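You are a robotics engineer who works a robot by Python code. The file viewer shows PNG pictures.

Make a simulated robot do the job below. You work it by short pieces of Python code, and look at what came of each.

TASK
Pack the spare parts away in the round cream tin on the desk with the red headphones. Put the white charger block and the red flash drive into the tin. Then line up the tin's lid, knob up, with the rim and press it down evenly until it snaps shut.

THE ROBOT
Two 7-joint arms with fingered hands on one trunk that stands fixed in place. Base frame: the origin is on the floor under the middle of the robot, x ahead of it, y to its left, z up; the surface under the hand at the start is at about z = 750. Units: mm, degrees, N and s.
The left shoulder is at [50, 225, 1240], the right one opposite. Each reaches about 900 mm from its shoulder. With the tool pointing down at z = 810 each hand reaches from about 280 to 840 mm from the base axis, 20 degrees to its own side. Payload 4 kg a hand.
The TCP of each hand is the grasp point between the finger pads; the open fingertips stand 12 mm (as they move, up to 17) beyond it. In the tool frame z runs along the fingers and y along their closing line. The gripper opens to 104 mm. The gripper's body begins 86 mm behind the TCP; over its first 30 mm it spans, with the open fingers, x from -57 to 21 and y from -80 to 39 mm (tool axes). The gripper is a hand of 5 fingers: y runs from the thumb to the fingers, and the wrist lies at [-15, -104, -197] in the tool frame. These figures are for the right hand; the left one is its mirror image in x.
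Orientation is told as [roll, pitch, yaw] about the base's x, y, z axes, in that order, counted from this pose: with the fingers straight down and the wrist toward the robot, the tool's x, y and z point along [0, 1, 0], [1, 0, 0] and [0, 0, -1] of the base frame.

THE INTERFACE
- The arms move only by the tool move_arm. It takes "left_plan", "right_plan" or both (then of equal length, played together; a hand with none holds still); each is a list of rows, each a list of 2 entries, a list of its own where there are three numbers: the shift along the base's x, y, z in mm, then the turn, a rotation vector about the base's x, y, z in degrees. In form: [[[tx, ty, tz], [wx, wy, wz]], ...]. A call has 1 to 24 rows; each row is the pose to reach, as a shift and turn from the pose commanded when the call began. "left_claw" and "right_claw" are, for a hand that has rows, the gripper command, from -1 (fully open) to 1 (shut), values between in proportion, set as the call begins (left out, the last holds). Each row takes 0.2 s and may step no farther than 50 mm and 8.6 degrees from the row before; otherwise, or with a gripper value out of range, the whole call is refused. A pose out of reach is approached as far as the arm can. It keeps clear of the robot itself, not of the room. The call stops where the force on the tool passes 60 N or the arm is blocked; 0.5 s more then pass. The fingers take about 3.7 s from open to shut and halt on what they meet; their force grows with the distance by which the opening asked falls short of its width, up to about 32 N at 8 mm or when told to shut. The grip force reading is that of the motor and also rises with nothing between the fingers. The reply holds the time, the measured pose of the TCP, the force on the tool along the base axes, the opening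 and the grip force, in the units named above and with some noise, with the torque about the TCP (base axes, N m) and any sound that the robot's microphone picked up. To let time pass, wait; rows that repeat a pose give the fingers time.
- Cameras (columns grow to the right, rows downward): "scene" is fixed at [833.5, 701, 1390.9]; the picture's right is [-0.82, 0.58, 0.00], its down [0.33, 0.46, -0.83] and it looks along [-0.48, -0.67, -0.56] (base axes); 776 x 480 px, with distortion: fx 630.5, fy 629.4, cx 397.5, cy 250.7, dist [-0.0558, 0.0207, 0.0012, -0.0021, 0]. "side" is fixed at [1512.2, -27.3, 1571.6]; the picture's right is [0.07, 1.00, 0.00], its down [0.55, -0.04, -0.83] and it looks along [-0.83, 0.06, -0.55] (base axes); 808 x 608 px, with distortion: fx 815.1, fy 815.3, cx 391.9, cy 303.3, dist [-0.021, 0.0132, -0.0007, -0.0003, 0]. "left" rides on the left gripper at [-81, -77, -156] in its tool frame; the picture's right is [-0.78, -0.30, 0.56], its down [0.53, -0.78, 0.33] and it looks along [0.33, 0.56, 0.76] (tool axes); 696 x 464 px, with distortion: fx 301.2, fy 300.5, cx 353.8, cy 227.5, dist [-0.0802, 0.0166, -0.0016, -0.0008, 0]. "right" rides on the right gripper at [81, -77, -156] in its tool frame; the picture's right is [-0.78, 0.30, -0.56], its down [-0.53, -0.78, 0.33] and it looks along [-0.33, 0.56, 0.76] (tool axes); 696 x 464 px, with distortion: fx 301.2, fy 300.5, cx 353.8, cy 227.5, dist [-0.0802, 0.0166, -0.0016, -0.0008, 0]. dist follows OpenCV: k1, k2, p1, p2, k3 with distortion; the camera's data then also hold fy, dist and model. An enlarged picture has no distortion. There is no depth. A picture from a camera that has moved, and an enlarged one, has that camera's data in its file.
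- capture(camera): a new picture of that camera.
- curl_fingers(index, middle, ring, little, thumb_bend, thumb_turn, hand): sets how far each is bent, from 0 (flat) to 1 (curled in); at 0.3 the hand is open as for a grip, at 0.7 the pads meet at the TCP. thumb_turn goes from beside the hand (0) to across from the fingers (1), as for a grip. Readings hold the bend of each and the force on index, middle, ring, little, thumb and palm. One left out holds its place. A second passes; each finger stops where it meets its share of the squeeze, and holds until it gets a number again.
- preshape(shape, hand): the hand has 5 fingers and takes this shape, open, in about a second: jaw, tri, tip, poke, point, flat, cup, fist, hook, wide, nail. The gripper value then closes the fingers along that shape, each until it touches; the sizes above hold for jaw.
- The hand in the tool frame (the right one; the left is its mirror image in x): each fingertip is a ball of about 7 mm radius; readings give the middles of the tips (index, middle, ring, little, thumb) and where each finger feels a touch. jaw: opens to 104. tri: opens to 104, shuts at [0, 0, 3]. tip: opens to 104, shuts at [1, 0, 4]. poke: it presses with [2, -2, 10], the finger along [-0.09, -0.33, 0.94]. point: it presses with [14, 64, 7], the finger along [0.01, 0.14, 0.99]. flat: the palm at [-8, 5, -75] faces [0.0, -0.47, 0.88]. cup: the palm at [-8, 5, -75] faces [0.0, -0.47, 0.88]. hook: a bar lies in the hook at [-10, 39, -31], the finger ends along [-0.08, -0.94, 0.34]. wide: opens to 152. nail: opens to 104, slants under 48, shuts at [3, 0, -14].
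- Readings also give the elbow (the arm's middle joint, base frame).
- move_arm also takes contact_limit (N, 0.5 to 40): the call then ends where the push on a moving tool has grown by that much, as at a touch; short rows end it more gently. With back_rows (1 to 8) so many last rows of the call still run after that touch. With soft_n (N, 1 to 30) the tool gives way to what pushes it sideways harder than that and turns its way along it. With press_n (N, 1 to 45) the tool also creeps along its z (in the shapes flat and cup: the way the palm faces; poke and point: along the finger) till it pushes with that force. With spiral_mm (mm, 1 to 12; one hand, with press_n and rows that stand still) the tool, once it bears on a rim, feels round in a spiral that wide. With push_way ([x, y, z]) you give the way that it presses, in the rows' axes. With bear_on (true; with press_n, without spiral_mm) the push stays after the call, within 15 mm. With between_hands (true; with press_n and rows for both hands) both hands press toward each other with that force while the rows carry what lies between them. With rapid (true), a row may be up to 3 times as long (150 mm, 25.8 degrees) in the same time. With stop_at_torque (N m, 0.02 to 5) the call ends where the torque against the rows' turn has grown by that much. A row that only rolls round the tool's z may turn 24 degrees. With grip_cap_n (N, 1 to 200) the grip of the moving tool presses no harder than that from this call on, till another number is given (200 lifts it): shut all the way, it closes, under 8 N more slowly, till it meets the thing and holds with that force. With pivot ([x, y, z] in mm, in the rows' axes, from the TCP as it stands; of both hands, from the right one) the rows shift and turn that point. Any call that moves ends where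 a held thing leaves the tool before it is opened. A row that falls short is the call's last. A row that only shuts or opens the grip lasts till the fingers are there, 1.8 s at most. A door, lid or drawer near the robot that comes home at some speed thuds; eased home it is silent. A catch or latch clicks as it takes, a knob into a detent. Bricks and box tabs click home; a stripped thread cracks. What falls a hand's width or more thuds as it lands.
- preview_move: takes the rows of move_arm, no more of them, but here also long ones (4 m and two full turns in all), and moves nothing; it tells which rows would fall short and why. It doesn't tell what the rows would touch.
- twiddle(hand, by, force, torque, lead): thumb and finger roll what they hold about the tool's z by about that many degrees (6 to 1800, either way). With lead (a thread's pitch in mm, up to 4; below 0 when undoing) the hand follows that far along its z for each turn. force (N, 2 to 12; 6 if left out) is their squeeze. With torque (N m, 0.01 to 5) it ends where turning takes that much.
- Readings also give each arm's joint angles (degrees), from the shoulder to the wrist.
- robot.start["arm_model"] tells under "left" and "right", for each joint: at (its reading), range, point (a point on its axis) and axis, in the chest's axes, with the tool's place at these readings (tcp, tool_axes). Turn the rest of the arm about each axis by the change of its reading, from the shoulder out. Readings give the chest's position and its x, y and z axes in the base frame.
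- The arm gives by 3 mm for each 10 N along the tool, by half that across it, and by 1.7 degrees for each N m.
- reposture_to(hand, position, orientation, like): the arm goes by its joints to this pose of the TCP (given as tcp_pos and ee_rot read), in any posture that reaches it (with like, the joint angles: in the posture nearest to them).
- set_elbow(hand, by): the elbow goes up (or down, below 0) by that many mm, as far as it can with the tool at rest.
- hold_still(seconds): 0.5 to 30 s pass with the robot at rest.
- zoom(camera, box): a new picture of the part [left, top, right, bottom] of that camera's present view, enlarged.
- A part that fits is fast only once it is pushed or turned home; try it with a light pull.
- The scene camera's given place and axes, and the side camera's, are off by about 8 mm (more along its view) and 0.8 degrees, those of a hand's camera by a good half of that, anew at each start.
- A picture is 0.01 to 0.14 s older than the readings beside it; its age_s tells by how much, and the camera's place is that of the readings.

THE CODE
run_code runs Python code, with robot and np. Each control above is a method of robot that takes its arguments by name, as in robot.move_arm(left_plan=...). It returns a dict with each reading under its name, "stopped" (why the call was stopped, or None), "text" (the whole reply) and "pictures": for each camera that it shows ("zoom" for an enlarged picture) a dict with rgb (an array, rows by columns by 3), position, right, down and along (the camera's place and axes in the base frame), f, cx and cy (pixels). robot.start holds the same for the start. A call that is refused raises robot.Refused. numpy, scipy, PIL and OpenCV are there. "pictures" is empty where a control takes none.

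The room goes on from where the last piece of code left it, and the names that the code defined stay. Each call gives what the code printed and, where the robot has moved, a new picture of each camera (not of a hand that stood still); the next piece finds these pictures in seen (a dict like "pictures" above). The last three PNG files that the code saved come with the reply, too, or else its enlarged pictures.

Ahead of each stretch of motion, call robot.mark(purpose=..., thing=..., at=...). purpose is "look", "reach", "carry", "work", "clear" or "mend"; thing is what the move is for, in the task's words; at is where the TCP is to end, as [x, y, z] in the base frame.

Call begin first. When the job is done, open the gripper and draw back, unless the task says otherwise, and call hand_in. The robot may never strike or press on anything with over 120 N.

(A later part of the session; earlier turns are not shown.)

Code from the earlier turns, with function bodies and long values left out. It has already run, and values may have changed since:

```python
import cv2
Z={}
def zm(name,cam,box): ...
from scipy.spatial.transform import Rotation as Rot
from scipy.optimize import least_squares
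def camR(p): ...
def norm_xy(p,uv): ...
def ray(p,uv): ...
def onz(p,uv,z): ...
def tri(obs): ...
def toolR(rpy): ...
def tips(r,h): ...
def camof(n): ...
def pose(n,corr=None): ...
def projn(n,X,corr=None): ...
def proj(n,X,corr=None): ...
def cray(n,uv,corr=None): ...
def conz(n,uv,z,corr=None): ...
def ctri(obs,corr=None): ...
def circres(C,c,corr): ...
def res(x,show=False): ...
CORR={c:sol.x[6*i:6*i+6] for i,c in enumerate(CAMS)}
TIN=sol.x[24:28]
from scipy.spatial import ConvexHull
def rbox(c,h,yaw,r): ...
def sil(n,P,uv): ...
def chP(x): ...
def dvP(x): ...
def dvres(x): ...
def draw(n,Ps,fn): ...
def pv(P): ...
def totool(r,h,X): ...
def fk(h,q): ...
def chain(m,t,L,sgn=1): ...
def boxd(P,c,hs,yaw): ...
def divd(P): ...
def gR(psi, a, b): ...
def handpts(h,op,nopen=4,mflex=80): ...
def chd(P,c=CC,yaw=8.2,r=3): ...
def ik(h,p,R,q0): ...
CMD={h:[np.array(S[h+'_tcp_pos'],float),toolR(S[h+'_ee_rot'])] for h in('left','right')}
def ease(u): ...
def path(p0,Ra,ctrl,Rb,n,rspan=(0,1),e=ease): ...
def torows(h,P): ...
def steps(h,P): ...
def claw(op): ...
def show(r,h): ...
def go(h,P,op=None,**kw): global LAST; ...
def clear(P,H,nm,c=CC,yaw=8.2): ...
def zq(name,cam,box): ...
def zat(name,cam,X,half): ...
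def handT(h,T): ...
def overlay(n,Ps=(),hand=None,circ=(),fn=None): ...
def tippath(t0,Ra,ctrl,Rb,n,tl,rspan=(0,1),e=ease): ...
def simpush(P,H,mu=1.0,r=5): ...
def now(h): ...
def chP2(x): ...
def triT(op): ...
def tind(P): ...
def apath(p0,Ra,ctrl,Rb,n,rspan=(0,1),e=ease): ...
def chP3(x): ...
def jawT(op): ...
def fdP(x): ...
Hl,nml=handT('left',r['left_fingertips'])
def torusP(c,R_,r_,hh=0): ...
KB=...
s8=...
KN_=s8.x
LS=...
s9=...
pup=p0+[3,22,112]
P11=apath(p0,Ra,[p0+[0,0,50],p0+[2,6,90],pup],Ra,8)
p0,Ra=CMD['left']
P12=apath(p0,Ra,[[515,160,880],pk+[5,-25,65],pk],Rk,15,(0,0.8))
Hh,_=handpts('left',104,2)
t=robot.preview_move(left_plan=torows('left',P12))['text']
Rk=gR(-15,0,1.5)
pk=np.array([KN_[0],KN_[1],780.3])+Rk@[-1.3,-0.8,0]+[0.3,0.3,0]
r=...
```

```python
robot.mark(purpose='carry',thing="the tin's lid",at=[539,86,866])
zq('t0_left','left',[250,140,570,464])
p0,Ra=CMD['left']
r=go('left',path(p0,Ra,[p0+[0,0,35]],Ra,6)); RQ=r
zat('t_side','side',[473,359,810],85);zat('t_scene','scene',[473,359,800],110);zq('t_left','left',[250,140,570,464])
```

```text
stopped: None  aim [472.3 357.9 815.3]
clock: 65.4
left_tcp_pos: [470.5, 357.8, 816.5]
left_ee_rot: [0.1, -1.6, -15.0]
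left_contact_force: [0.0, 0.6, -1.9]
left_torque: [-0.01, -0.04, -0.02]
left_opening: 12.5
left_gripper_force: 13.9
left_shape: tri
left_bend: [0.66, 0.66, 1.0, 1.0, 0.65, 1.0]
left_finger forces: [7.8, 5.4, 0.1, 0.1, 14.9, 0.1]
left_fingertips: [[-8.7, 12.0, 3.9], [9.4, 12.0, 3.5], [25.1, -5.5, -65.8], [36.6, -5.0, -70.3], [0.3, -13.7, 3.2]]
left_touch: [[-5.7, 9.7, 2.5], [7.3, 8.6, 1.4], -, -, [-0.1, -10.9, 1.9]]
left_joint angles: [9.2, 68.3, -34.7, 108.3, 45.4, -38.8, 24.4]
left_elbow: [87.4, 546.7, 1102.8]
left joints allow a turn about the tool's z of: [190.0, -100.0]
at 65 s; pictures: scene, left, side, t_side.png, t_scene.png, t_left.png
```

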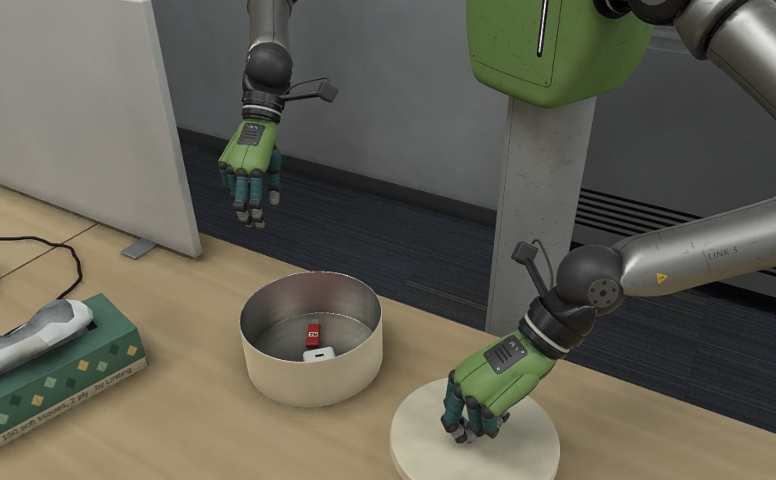

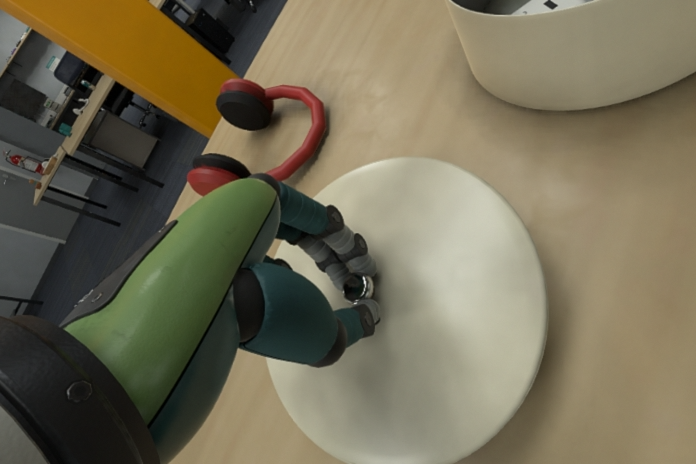

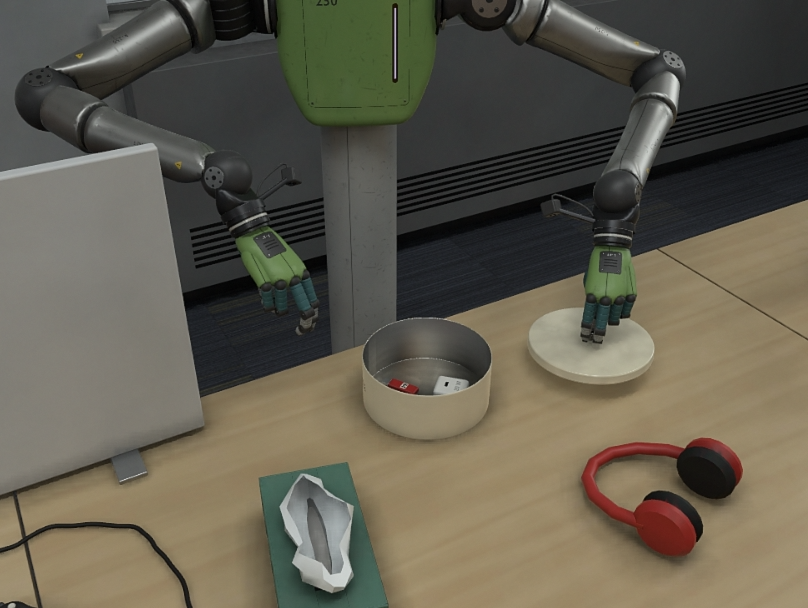

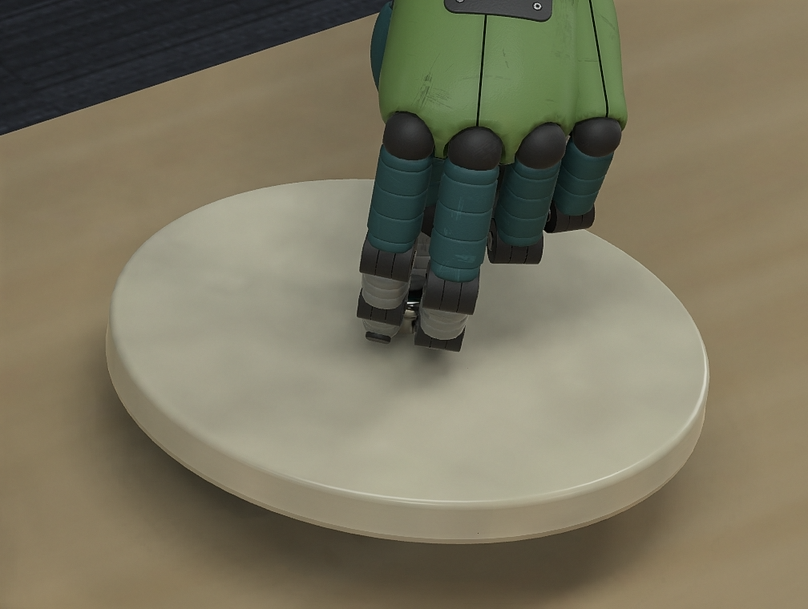

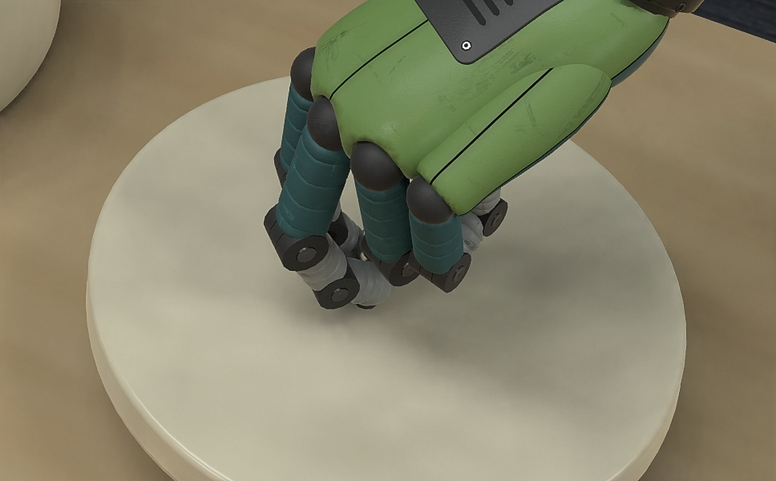

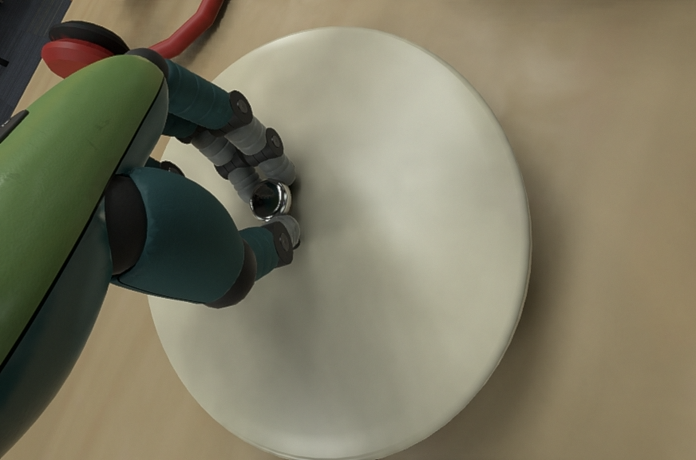

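```python
from scipy.ndimage import map_coordinates, gaussian_filter
def lidP(x,sh):
    R_,Hh,r_=sh; a=np.linspace(0,2*np.pi,240,endpoint=False)
    prof=[(R_-r_+r_*np.cos(b),Hh-r_+r_*np.sin(b)) for b in np.linspace(0,np.pi/2,6)]+[(R_,0)]
    P=np.vstack([np.c_[rr*np.cos(a),rr*np.sin(a),0*a+z] for rr,z in prof])
    return Rot.from_rotvec(np.radians([x[3],x[4],0])).apply(P)+x[:3]
def edges(n,P,w=10,N=90,keep=None):
    im=gaussian_filter(Z[n]['rgb'].astype(float),(0.8,0.8,0)); q=proj(n,P); v=q[ConvexHull(q).vertices]; v=np.vstack([v,v[:1]])
    s=np.r_[0,np.cumsum(np.linalg.norm(np.diff(v,axis=0),axis=1))]; f=lambda t:np.array([np.interp(t%s[-1],s,v[:,k]) for k in(0,1)])
    out=[]; ts=np.arange(-w,w+.01,.25)
    for t in np.linspace(0,s[-1],N,endpoint=False):
        c=f(t); d=f(t+5)-f(t-5); nn=np.array([d[1],-d[0]]); nn/=np.linalg.norm(nn)
        if nn@(c-v.mean(0))<0: nn=-nn
        L=c+ts[:,None]*nn
        if L.min()<1 or L[:,0].max()>im.shape[1]-2 or L[:,1].max()>im.shape[0]-2: continue
        pr=np.array([map_coordinates(im[...,k],[L[:,1],L[:,0]],order=1) for k in range(3)]).T
        if pr[:,0].min()<45 or (pr[:,1]>pr[:,0]*1.06).any(): continue
        if keep and not keep(c): continue
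        ch=(pr[:,0]-pr[:,2])/pr.sum(1)*6; lg=np.log(pr.sum(1))
        g=np.hypot(np.gradient(ch),np.gradient(lg)); j=g.argmax()
        if g[j]>0.008 and 2<j<len(ts)-3: out.append(L[j])
    return np.array(out)
def fitlid(names,x0,sh,free=False,ws=(14,6,4),keep={}):
    x=np.array(x0,float); sh=np.array(sh,float)
    for w in ws:
        E={n:edges(n,lidP(x,sh),w,keep=keep.get(n)) for n in names}
        if free:
            s=least_squares(lambda y:np.concatenate([sil(n,lidP(np.r_[y[:3],0,0],[*y[3:],sh[2]]),e) for n,e in E.items()]),np.r_[x[:3],sh[:2]],loss='cauchy',f_scale=.4); x[:3]=s.x[:3]; sh[:2]=s.x[3:]
        else:
            s=least_squares(lambda y:np.concatenate([sil(n,lidP(y,sh),e) for n,e in E.items()]),x,loss='cauchy',f_scale=.4); x=s.x
    print(np.round(x,2).tolist(),sh,{n:len(e) for n,e in E.items()},'med %.2f'%np.median(np.abs(s.fun))); return x,sh
x_,LSH=fitlid(['lid_side','lid_scene','lid_left'],[473,358.6,749.3,0,0],[100,16.5,3],True)
fitlid(['lid_side','lid_scene'],x_,LSH); fitlid(['s_side','t0_left'],x_,LSH)
xl,_=fitlid(['t_side','t_scene'],[472.5,358.5,785,0,-3],LSH)
xl2,_=fitlid(['t_side','t_scene','t_left'],xl,LSH)
overlay('t_side',[lidP(xl,LSH)])
```

```text
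[473.12, 358.67, 750.2, 0.0, 0.0] [100.1  16.6   3. ] {'lid_side': 90, 'lid_scene': 53, 'lid_left': 79} med 0.13
[473.07, 358.72, 750.17, -0.03, 0.02] [100.1  16.6   3. ] {'lid_side': 89, 'lid_scene': 53} med 0.08
[473.47, 358.76, 750.29, -0.02, -0.17] [100.1  16.6   3. ] {'s_side': 77, 't0_left': 40} med 0.12
[474.74, 359.06, 785.83, 0.68, -2.3] [100.1  16.6   3. ] {'t_side': 77, 't_scene': 47} med 0.09
[474.52, 359.13, 785.66, 0.73, -2.27] [100.1  16.6   3. ] {'t_side': 77, 't_scene': 47, 't_left': 42} med 0.16
at 65 s; pictures: o_t_side.png
```

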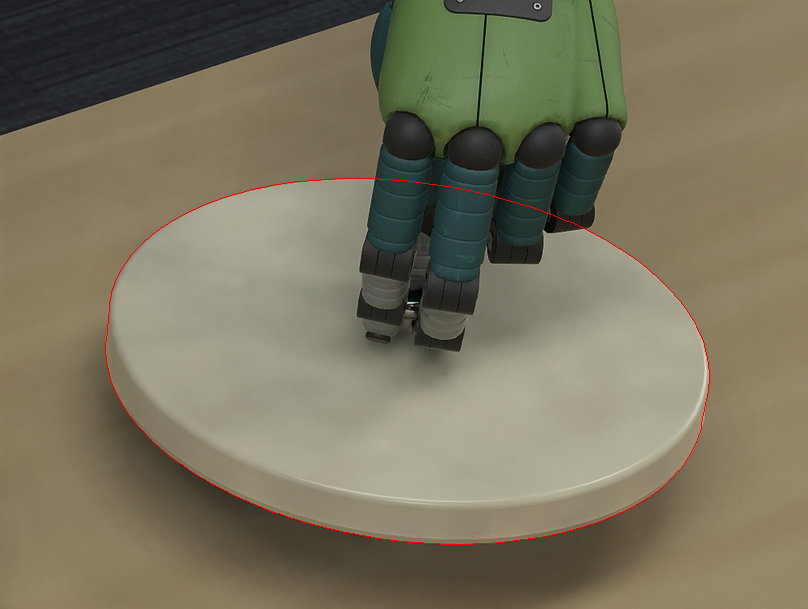

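```python
def rimpts(n,c,w=5):
    im=gaussian_filter(Z[n]['rgb'].astype(float).sum(2),0.7); out=[]
    for a in np.linspace(0,2*np.pi,120,endpoint=False):
        q=proj(n,np.array([[c[0]+c[3]*np.cos(b),c[1]+c[3]*np.sin(b),c[2]] for b in(a-.01,a,a+.01)])); d=q[2]-q[0]; nn=np.array([d[1],-d[0]])/np.linalg.norm(d)
        ts=np.arange(-w,w+.01,.25); L=q[1]+ts[:,None]*nn
        if L.min()<1 or L[:,0].max()>im.shape[1]-2 or L[:,1].max()>im.shape[0]-2: continue
        pr=map_coordinates(im,[L[:,1],L[:,0]],order=1); rid=pr[8:-8]-np.maximum(pr[:-16],pr[16:]); j=rid.argmax()
        if rid[j]>12: out.append(L[j+8])
    return np.array(out)
for names in(['tin_side','tin_scene'],['q_side','q_scene']):
    E={n:rimpts(n,TIN) for n in names}; s=least_squares(lambda c:circres(E,c,CORR),TIN,loss='cauchy',f_scale=.4); print(np.round(s.x,2).tolist(),[len(e) for e in E.values()],np.median(np.abs(s.fun)))
TIN2=s.x
def aimlid(xl,tgt):
    p0,Ra=CMD['left']; dR=Rot.from_rotvec(-np.radians([xl[3],xl[4],0])).as_matrix()
    return np.array(tgt)+dR@(p0-xl[:3]),dR@Ra
pl,Rl=aimlid(xl,[TIN2[0],TIN2[1],TIN2[2]+10]); p0,Ra=CMD['left']; print(pl)
P13=apath(p0,Ra,[p0+[0,-5,75],[505,220,910],pl+[0,5,35],pl],Rl,20,(0,0.5)); print(steps('left',P13))
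LT=(lidP(xl,LSH)-p0)@Ra; print(np.array([tind(p+LT@R.T).min() for p,R in P13]))
t=robot.preview_move(left_plan=torows('left',P13))['text']; assert t.startswith('every row')
assert min(tind(p+LT@R.T).min() for p,R in P13)>8
robot.mark(purpose='carry',thing="the tin's lid",at=(pl-[0,0,14]).round(0).tolist())
r=go('left',P13); RR=r
zq('u_side','side',[345,290,515,450]); zq('u_scene','scene',[225,250,400,415]); zq('u_right','right',[110,0,390,220])
```

```text
[539.94, 85.57, 834.73, 97.57] [120, 120] 0.17465447863660444
[539.95, 85.83, 834.84, 97.63] [104, 104] 0.17556186877040147
[538.7  85.  874.4]
(np.float64(24.168607031062635), np.float64(0.3549538445501132))
[83.5 82.4 78.9 71.5 59.5 43.7 27.6 20.6 26.1 30.4 33.3 34.9 35.3 34.3 32.1 28.6 23.8 17.7 12.3 10.1]
stopped: None  aim [538.7  85.  874.4]
clock: 69.8
left_tcp_pos: [538.9, 84.3, 875.3]
left_ee_rot: [-1.0, 0.5, -14.9]
left_contact_force: [0.1, -0.1, -1.3]
left_torque: [0.01, 0.01, 0.01]
left_opening: 12.5
left_gripper_force: 14.3
left_shape: tri
left_bend: [0.66, 0.67, 1.0, 1.0, 0.65, 1.0]
left_finger forces: [7.6, 5.5, 0.0, 0.1, 14.6, 0.1]
left_fingertips: [[-8.7, 12.0, 3.9], [9.4, 12.0, 3.5], [25.1, -5.5, -65.8], [36.6, -5.0, -70.3], [0.3, -13.7, 3.2]]
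left_touch: [[-5.8, 9.9, 2.2], [7.9, 9.6, 1.8], -, -, [0.3, -11.2, 2.2]]
left_joint angles: [35.9, 28.7, -49.6, 106.5, 24.9, -77.1, 38.7]
left_elbow: [245.6, 379.1, 991.4]
left joints allow a turn about the tool's z of: [200.0, -60.0]
at 70 s; pictures: scene, left, side, u_side.png, u_scene.png, u_right.png
```

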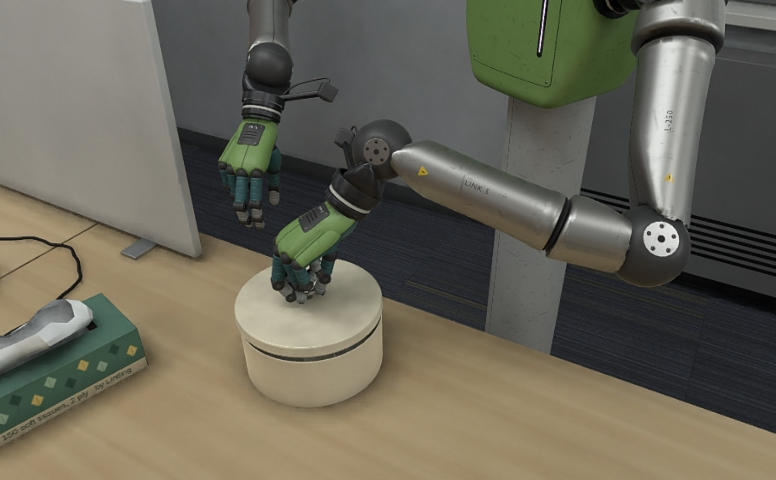

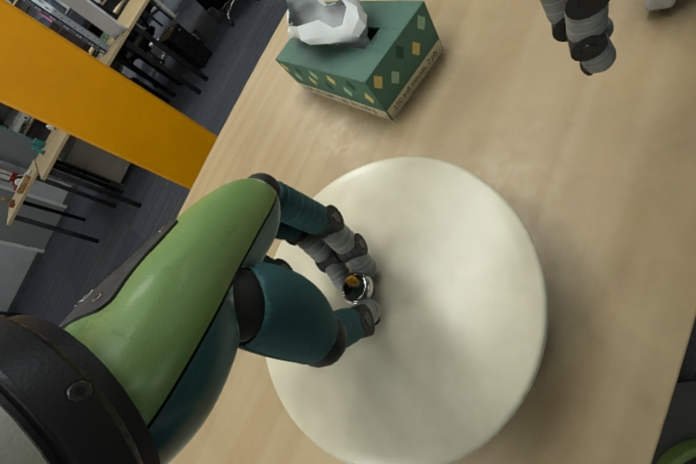

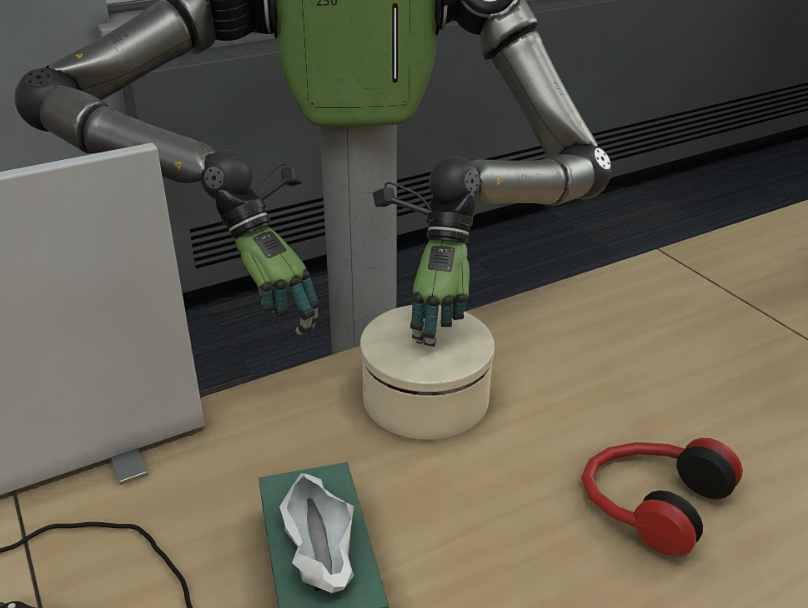

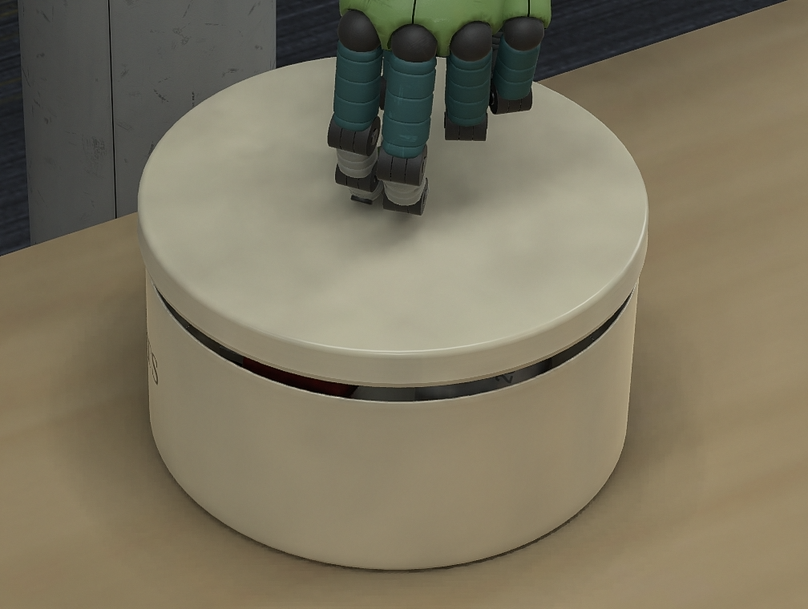

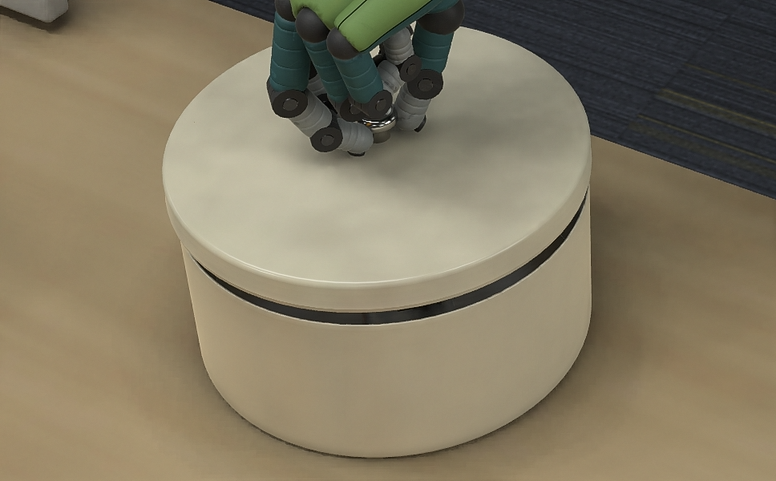

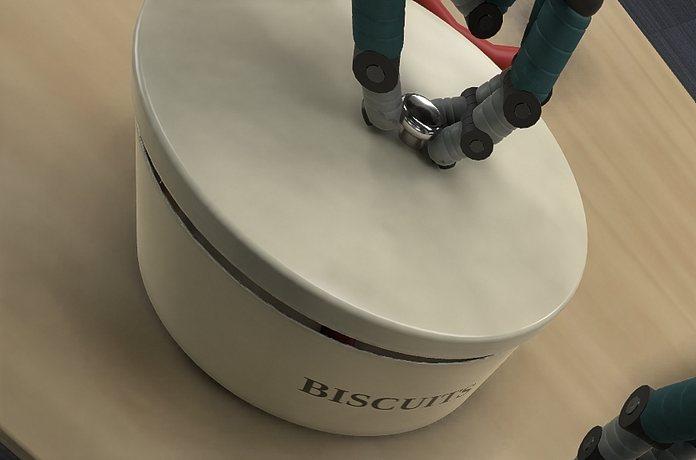

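```python
def edges(n,P,w=10,N=120,keep=None):
    im=gaussian_filter(Z[n]['rgb'].astype(float),(0.7,0.7,0)); q=proj(n,P); v=q[ConvexHull(q).vertices]; v=np.vstack([v,v[:1]])
    s=np.r_[0,np.cumsum(np.linalg.norm(np.diff(v,axis=0),axis=1))]; f=lambda t:np.array([np.interp(t%s[-1],s,v[:,k]) for k in(0,1)])
    out=[]; ts=np.arange(-w,w+.01,.25)
    for t in np.linspace(0,s[-1],N,endpoint=False):
        c=f(t); d=f(t+5)-f(t-5); nn=np.array([d[1],-d[0]]); nn/=np.linalg.norm(nn)
        if nn@(c-v.mean(0))<0: nn=-nn
        L=c+ts[:,None]*nn
        if L.min()<1 or L[:,0].max()>im.shape[1]-2 or L[:,1].max()>im.shape[0]-2: continue
        pr=np.array([map_coordinates(im[...,k],[L[:,1],L[:,0]],order=1) for k in range(3)]).T
        if pr[0,0]<80 or pr[0,1]>pr[0,0]*1.06: continue
        if keep and not keep(c): continue
        g=np.hypot(np.gradient(pr.mean(1)),2*np.gradient(pr[:,0]-pr[:,2])); j=g.argmax()
        if g[j]>1.2 and 2<j<len(ts)-3: out.append(L[j])
    return np.array(out)
xl,_=fitlid(['u_side','u_scene'],[540,85,845,0,0],LSH,ws=(8,5,4))
def tinP(x):
    a=np.linspace(0,2*np.pi,240,endpoint=False)
    return np.vstack([np.c_[x[0]+x[3]*np.cos(a),x[1]+x[3]*np.sin(a),0*a+z] for z in(x[2],x[4])])
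xt=np.r_[TIN2,751]
for w in(6,4):
    E={n:edges(n,tinP(xt),w) for n in('q_side','q_scene')}
    s=least_squares(lambda y:np.concatenate([sil(n,tinP(y),e) for n,e in E.items()]),xt,loss='cauchy',f_scale=.4); xt=s.x
print('tin',np.round(xt,2).tolist(),np.round(TIN2,2).tolist())
# right camera (standing still): fit its offset on the open tin, then use it for the lid
Cs=dict(CORR); E=rimpts('q_right',TIN2,w=14)
def rr(d): c=dict(Cs); c['right']=Cs['right']+d; return np.r_[circres({'q_right':E},TIN2,c),d[:3]/8,d[3:]/.8]
s=least_squares(rr,np.zeros(6),loss='cauchy',f_scale=.4); print(len(E),s.x,np.median(np.abs(s.fun))); CORR['right']=Cs['right']+s.x
xl3,_=fitlid(['u_side','u_scene','u_right'],xl,LSH,ws=(6,4))
for n in('u_side','u_scene','u_right'): overlay(n,[lidP(xl3,LSH)],circ=[TIN2])
```

```text
[540.71, 85.32, 844.57, 0.3, -0.14] [100.1  16.6   3. ] {'u_side': 101, 'u_scene': 99} med 0.11
tin [539.75, 85.77, 834.46, 97.95, 752.04] [539.95, 85.83, 834.84, 97.63]
72 [ 0.4  1.1 -0.1  0.   0.1  0. ] 0.09640213912386741
[540.68, 85.33, 844.56, 0.25, -0.1] [100.1  16.6   3. ] {'u_side': 100, 'u_scene': 99, 'u_right': 70} med 0.13
at 70 s; pictures: o_u_side.png, o_u_scene.png, o_u_right.png
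```

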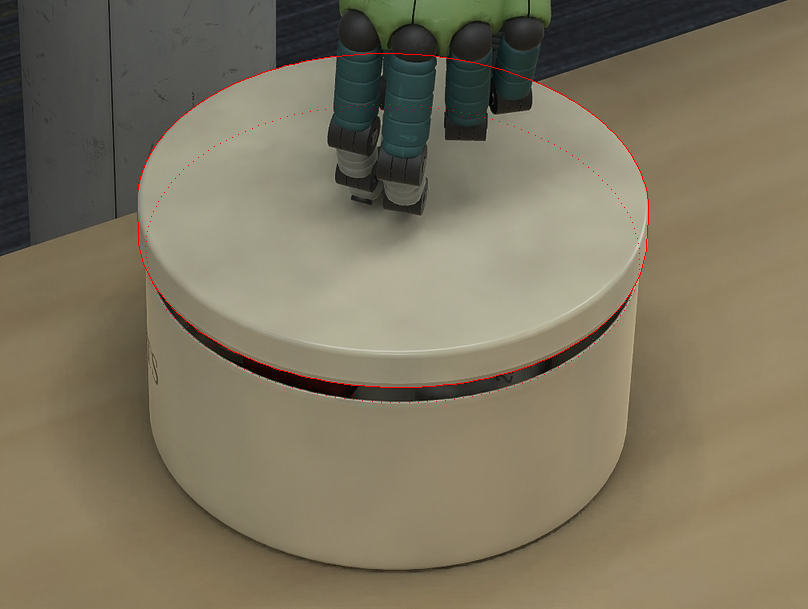

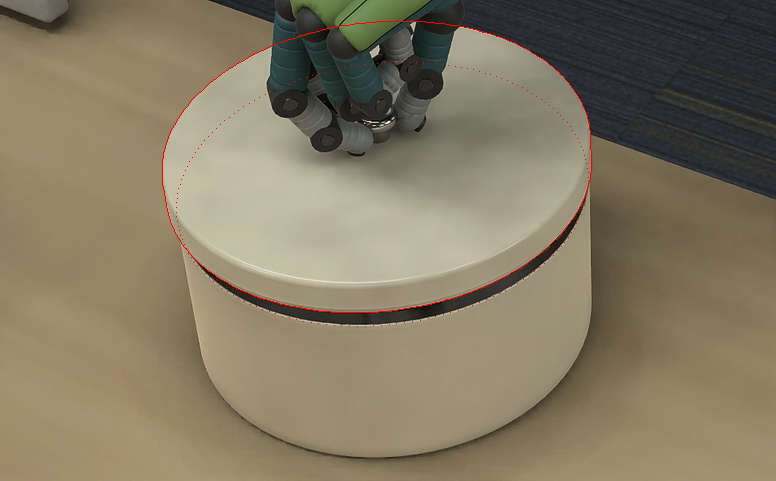

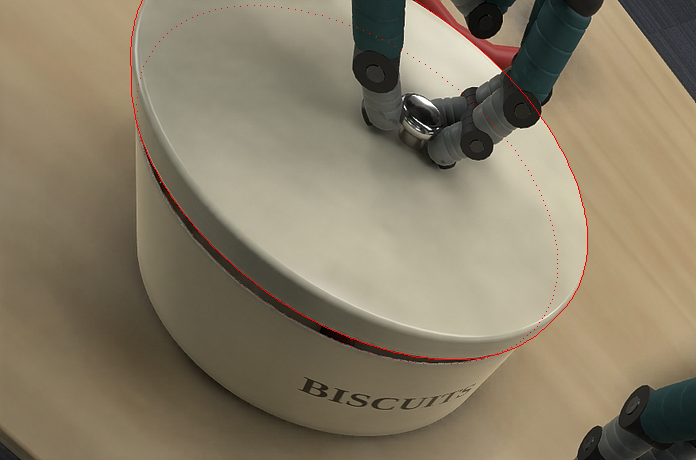

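```python
pl,Rl=aimlid(xl3,[539.85,85.8,xl3[2]]); p0,Ra=CMD['left']
P14=[(pl-[0,0,d],Rl) for d in(2,4.5,7,9,10.5,12,13.5,15,16.5,18,19.5,21,22.5,24,25.5)]
r=go('left',P14,contact_limit=5); RS=r
def look(tag,x0):
    zq(tag+'_side','side',[345,290,515,450]); zq(tag+'_scene','scene',[225,250,400,415]); zq(tag+'_right','right',[110,0,390,220])
    return fitlid([tag+'_side',tag+'_scene',tag+'_right'],x0,LSH,ws=(8,5,4))[0]
xv=look('v',[539.9,85.8,xl3[2]+r['left_tcp_pos'][2]-RR['left_tcp_pos'][2],0,0])
```

```text
stopped: None  aim [537.9  85.7 848.9]
clock: 73.0
left_tcp_pos: [537.7, 85.2, 852.1]
left_ee_rot: [-1.5, 0.6, -15.0]
left_contact_force: [-1.0, 0.3, 4.0]
left_torque: [-0.01, 0.03, -0.02]
left_opening: 12.5
left_gripper_force: 14.5
left_shape: tri
left_bend: [0.67, 0.67, 1.0, 1.0, 0.65, 1.0]
left_finger forces: [8.5, 6.1, 0.0, 0.1, 18.0, 0.0]
left_fingertips: [[-8.7, 12.0, 3.9], [9.4, 12.0, 3.5], [25.1, -5.5, -65.8], [36.6, -5.0, -70.3], [0.3, -13.7, 3.2]]
left_touch: [[-5.9, 10.6, 3.7], [8.5, 9.4, 2.2], -, -, [-0.6, -11.1, 3.9]]
left_joint angles: [34.0, 28.6, -50.0, 104.4, 23.8, -73.7, 38.4]
left_elbow: [237.0, 378.1, 986.1]
left joints allow a turn about the tool's z of: [200.0, -70.0]
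[540.43, 86.37, 823.17, 0.6, -0.54] [100.1  16.6   3. ] {'v_side': 102, 'v_scene': 95, 'v_right': 54} med 0.21
at 73 s; pictures: scene, left, side, v_side.png, v_scene.png, v_right.png
```

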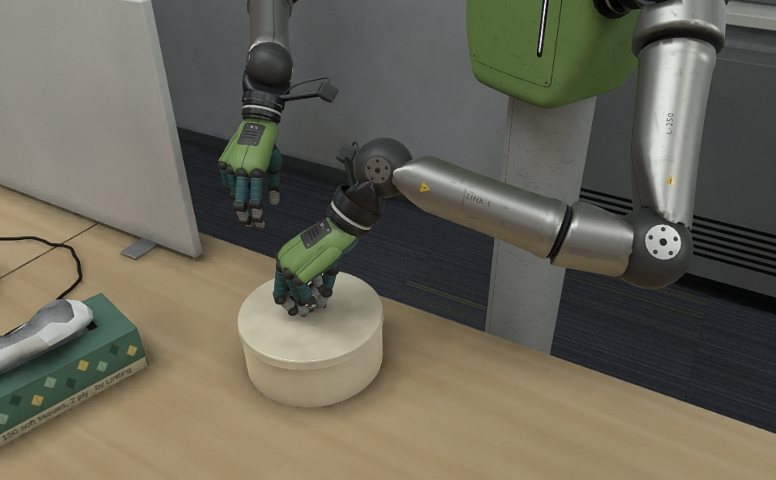

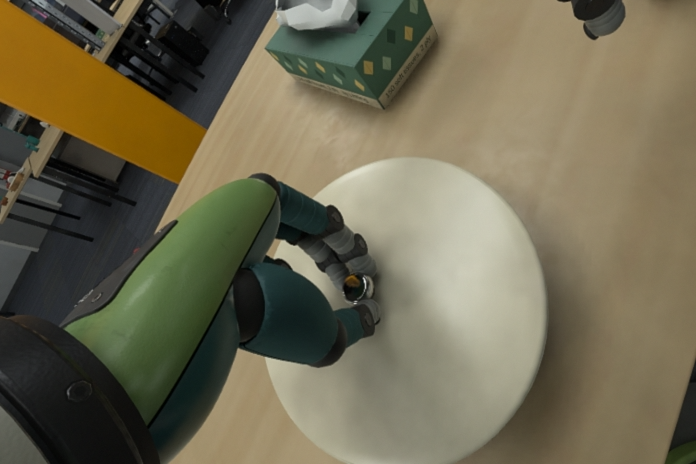

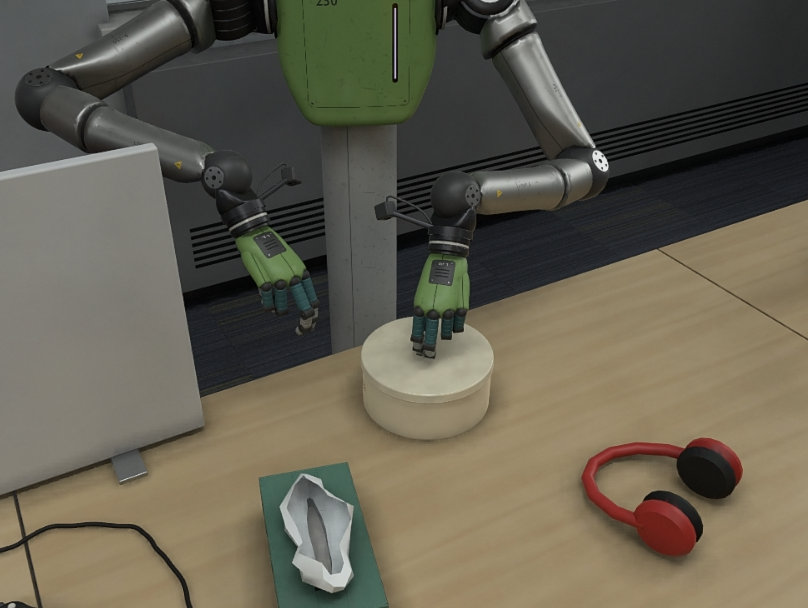

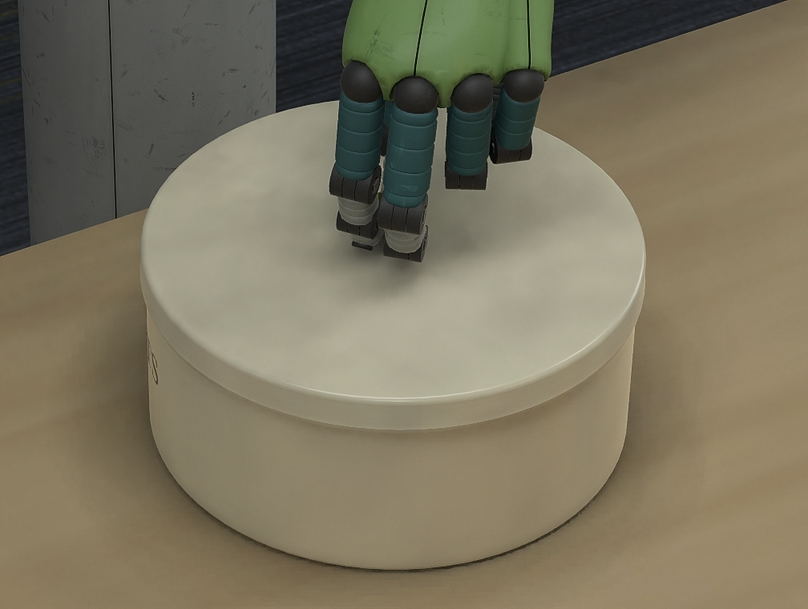

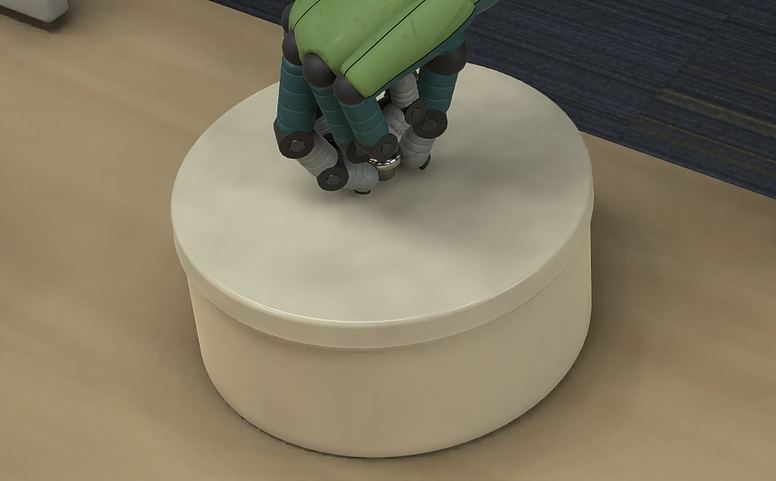

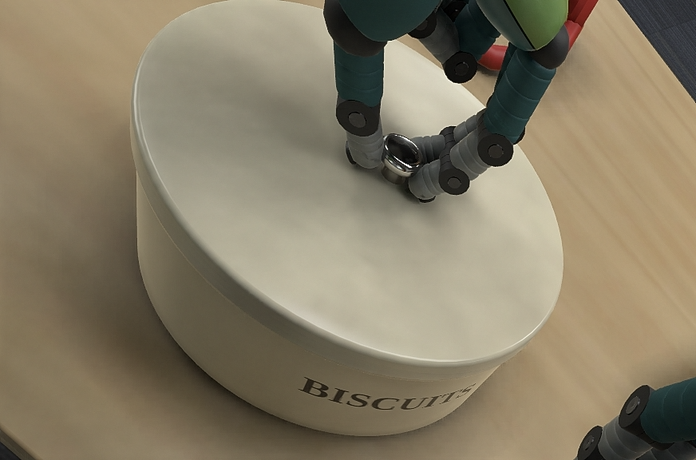

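```python
robot.mark(purpose='work',thing="the tin's lid (press until it snaps shut)",at=[538,86,846])
r=go('left',[tuple(CMD['left'])]*8,press_n=25,push_way=[0,0,-1]); RT=r
xw=look('w',[539.9,85.8,821,0,0])
```

```text
stopped: None  aim [537.9  85.7 848.9]
clock: 74.8
left_tcp_pos: [538.8, 84.5, 850.4]
left_ee_rot: [-1.8, 0.7, -15.1]
left_contact_force: [-5.0, 3.2, 24.7]
left_mean force: [-4.33, 2.93, 20.82]
left_torque: [0.04, 0.39, -0.03]
left_opening: 13.2
left_gripper_force: 13.7
left_shape: tri
left_bend: [0.67, 0.67, 1.0, 1.0, 0.64, 1.0]
left_finger forces: [8.7, 6.7, 0.0, 0.0, 37.2, 0.0]
left_fingertips: [[-8.9, 10.7, 2.8], [8.6, 10.8, 2.2], [25.1, -5.5, -65.8], [36.6, -5.0, -70.3], [1.0, -15.3, 2.6]]
left_touch: [[-6.4, 9.9, 4.6], [8.4, 9.2, 2.3], -, -, [-2.0, -14.6, 7.8]]
left_joint angles: [33.9, 28.5, -49.9, 104.0, 23.9, -73.3, 38.2]
left_elbow: [236.5, 378.2, 985.6]
left joints allow a turn about the tool's z of: [200.0, -80.0]
heard: snap
[539.84, 85.86, 821.71, 0.42, -0.8] [100.1  16.6   3. ] {'w_side': 99, 'w_scene': 95, 'w_right': 50} med 0.24
at 75 s; pictures: scene, side, w_side.png, w_scene.png, w_right.png
```

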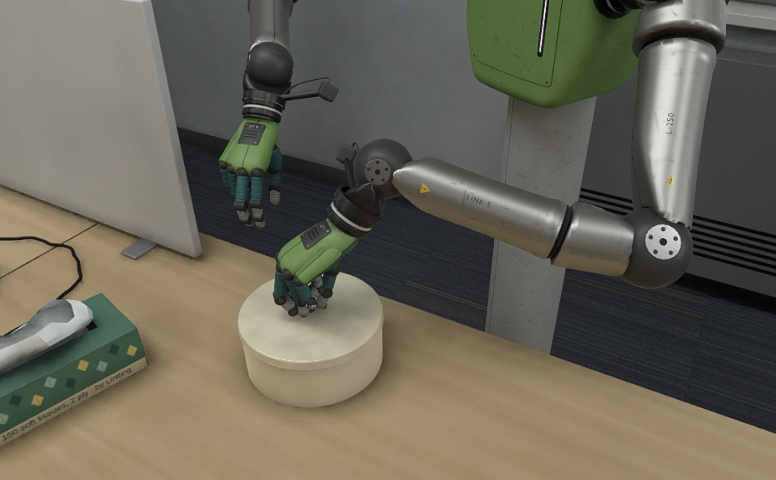

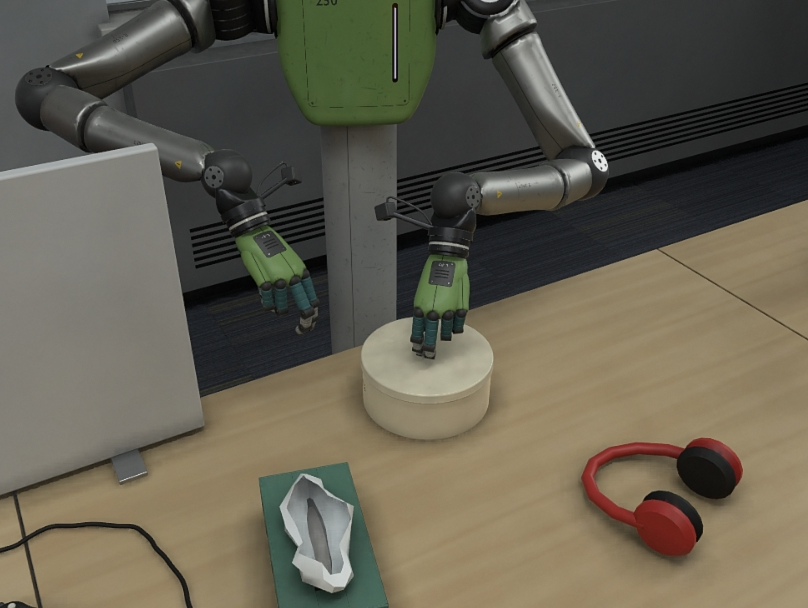

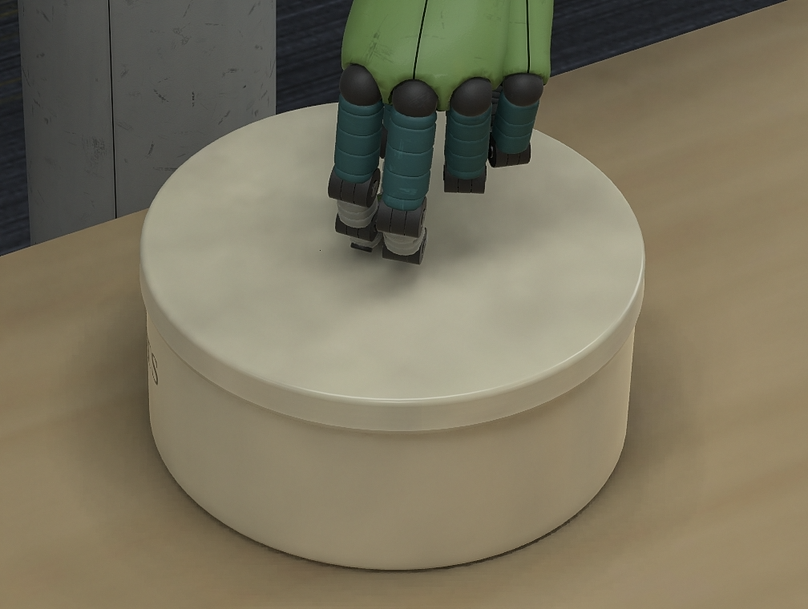

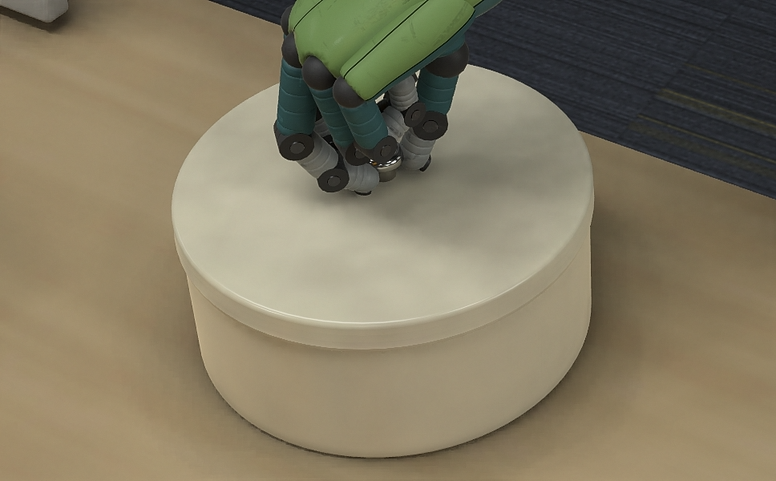

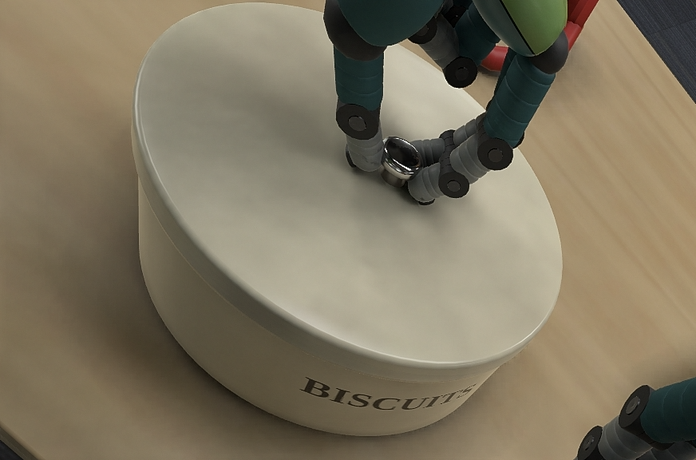

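```python
KP=lambda tag:{tag+'_side':lambda c:c[1]<310,tag+'_scene':lambda c:c[1]<225+(593-c[0])*.08,tag+'_right':lambda c:c[1]<170+(c[0]-130)*.42}
for tag in('u','v','w'): fitlid([tag+'_side',tag+'_scene',tag+'_right'],{'u':xl3,'v':xv,'w':xw}[tag],LSH,ws=(5,4),keep=KP(tag))
print(robot.preview_move(left_plan=[[[0,0,0],[0,0,0]]])['text']); print(tips(RT,'left'))
zq('w2_side','side',[352,355,432,415]);zq('w3_side','side',[425,355,505,415]);zq('w2_right','right',[125,40,245,170])
```

```text
[540.75, 85.37, 844.38, 0.16, -0.0] [100.1  16.6   3. ] {'u_side': 58, 'u_scene': 57, 'u_right': 45} med 0.11
[540.31, 85.98, 821.74, -0.06, -0.03] [100.1  16.6   3. ] {'v_side': 49, 'v_scene': 48, 'v_right': 45} med 0.11
[539.96, 85.81, 820.14, -0.34, 0.29] [100.1  16.6   3. ] {'w_side': 48, 'w_scene': 47, 'w_right': 49} med 0.20
every row is in reach
left fingertips at the last pose, as now bent (base frame): [[546.0, 74.0, 835.0], [551.0, 91.0, 834.0], [541.0, 112.0, 902.0], [544.0, 124.0, 907.0], [524.0, 90.0, 835.0]]
[[546.8  73.  847.8]
 [551.4  89.9 847.8]
 [541.3 111.9 915.4]
 [544.9 123.  919.6]
 [524.2  89.4 848. ]]
at 75 s; pictures: scene, side, w2_side.png, w3_side.png, w2_right.png
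```

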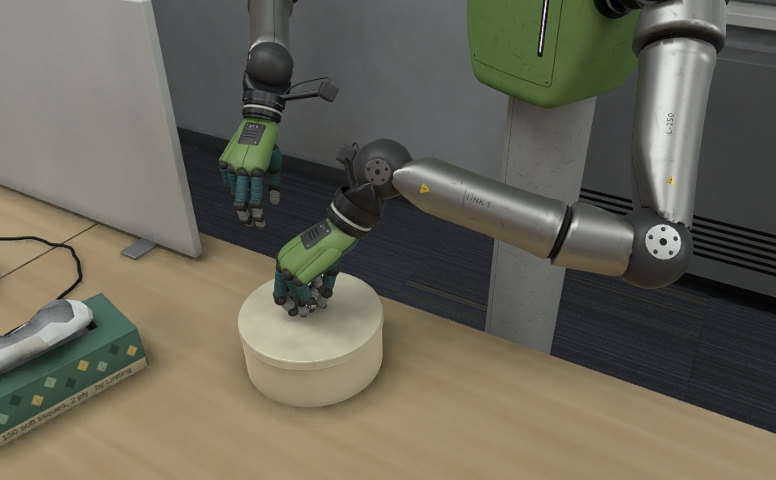

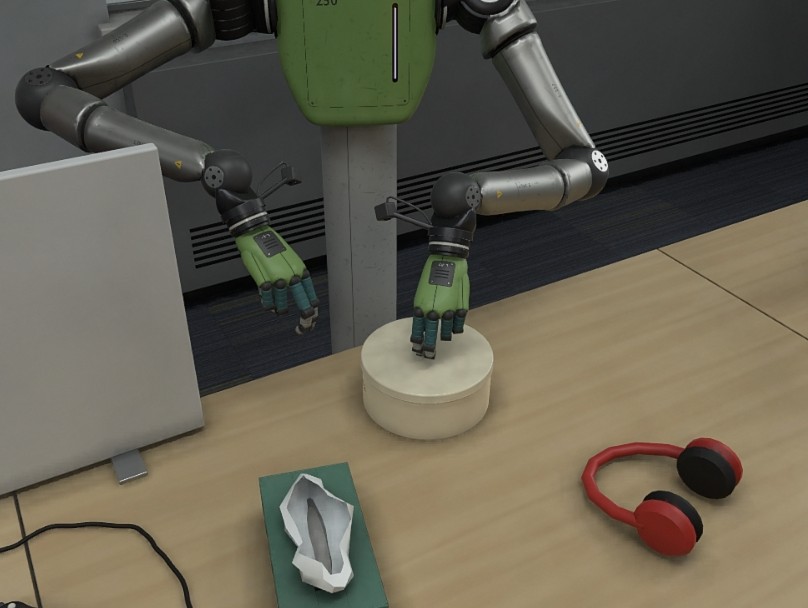

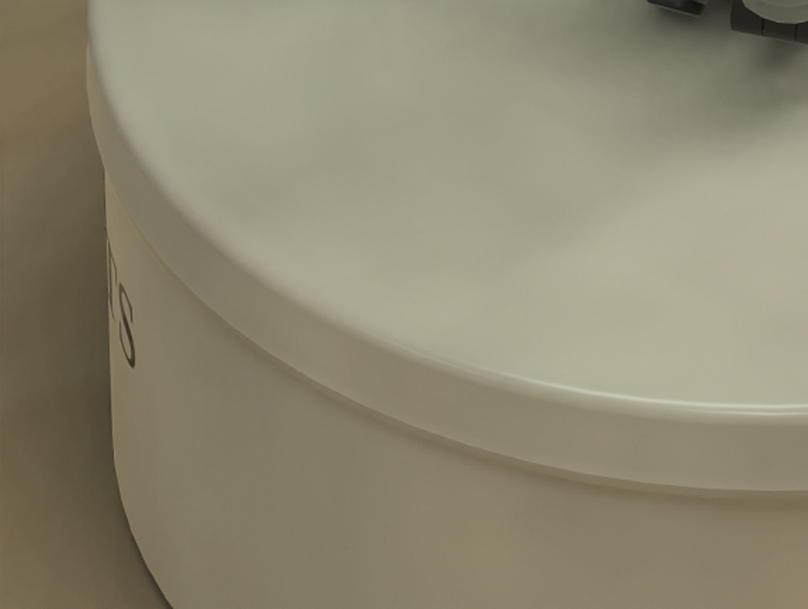

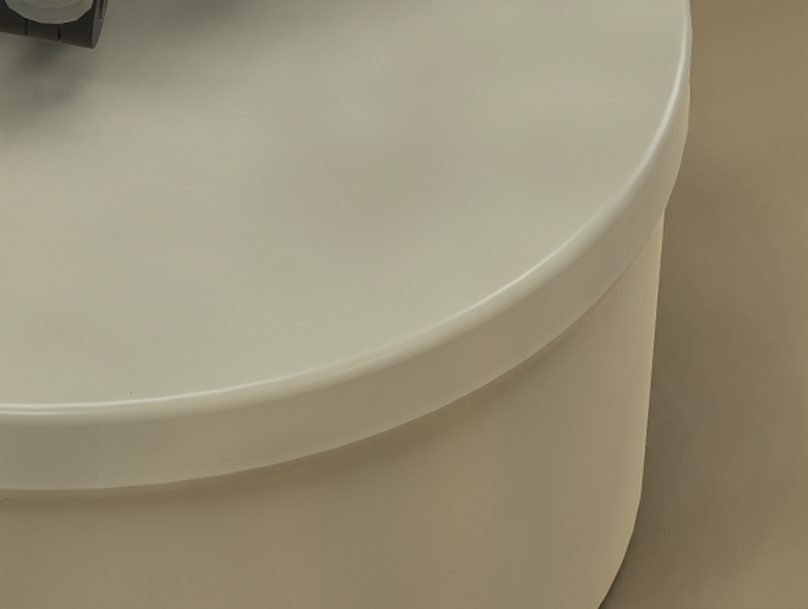

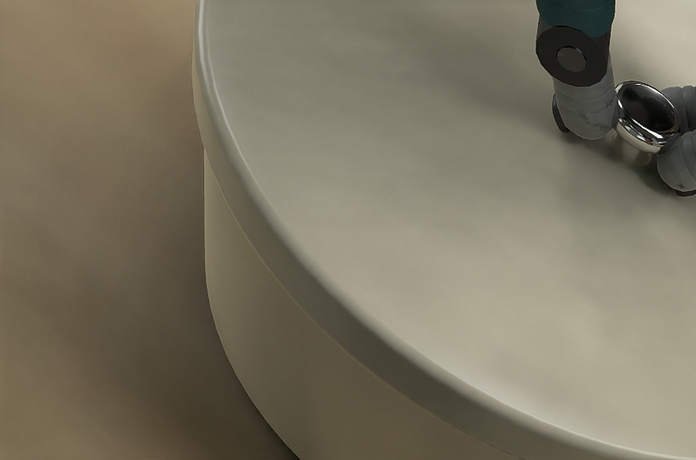

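```python
CMD['left']=[np.array([537.9,85.7,837.7]),Rl.copy()]; p0=CMD['left'][0]
robot.mark(purpose='work',thing="the tin's lid (light pull to check it holds)",at=[538,86,855])
r=go('left',[(p0+[0,0,z],Rl) for z in(4,9,13,15.5,17,17,17,17)]); RU=r
zq('x_side','side',[345,290,515,450]); zq('x_scene','scene',[225,250,400,415]); zq('x_right','right',[110,0,390,220])
fitlid(['x_side','x_scene','x_right'],[540,85.8,822,0,0],LSH,ws=(7,5,4),keep=KP('x'))
g=lambda n:cv2.cvtColor(Z[n]['rgb'],cv2.COLOR_RGB2GRAY).astype(np.float32)[365:420,290:450]
print('shift of the print on the tin (px)',cv2.phaseCorrelate(g('w_right'),g('x_right')),cv2.phaseCorrelate(g('u_right'),g('x_right')))
```

```text
stopped: None  aim [537.9  85.7 854.7]
clock: 76.5
left_tcp_pos: [537.4, 85.5, 854.5]
left_ee_rot: [-1.5, 0.8, -14.9]
left_contact_force: [0.3, -0.2, -1.2]
left_mean force: [-0.4, 0.11, -1.16]
left_torque: [-0.01, 0.04, 0.0]
left_opening: 12.7
left_gripper_force: 13.8
left_shape: tri
left_bend: [0.67, 0.67, 1.0, 1.0, 0.65, 1.0]
left_finger forces: [8.3, 7.2, 0.1, 0.1, 15.2, 0.0]
left_fingertips: [[-8.8, 12.1, 2.9], [9.6, 12.5, 3.1], [25.1, -5.5, -65.8], [36.6, -5.0, -70.3], [-0.6, -13.6, 3.3]]
left_touch: [[-6.3, 10.0, 2.9], [7.7, 8.5, 2.1], -, -, [0.2, -10.8, 2.0]]
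left_joint angles: [34.0, 28.6, -49.7, 104.8, 23.9, -74.3, 38.3]
left_elbow: [239.0, 378.4, 991.6]
left joints allow a turn about the tool's z of: [200.0, -70.0]
heard: pop
[539.93, 86.26, 824.46, 0.09, 0.1] [100.1  16.6   3. ] {'x_side': 50, 'x_scene': 49, 'x_right': 47} med 0.11
shift of the print on the tin (px) ((-1.2752842794614025, 0.04053803040417492), 0.9511088987191518) ((0.016718211900766278, -0.005722230866187061), 0.9859227476517359)
at 77 s; pictures: scene, left, side, x_side.png, x_scene.png, x_right.png
```

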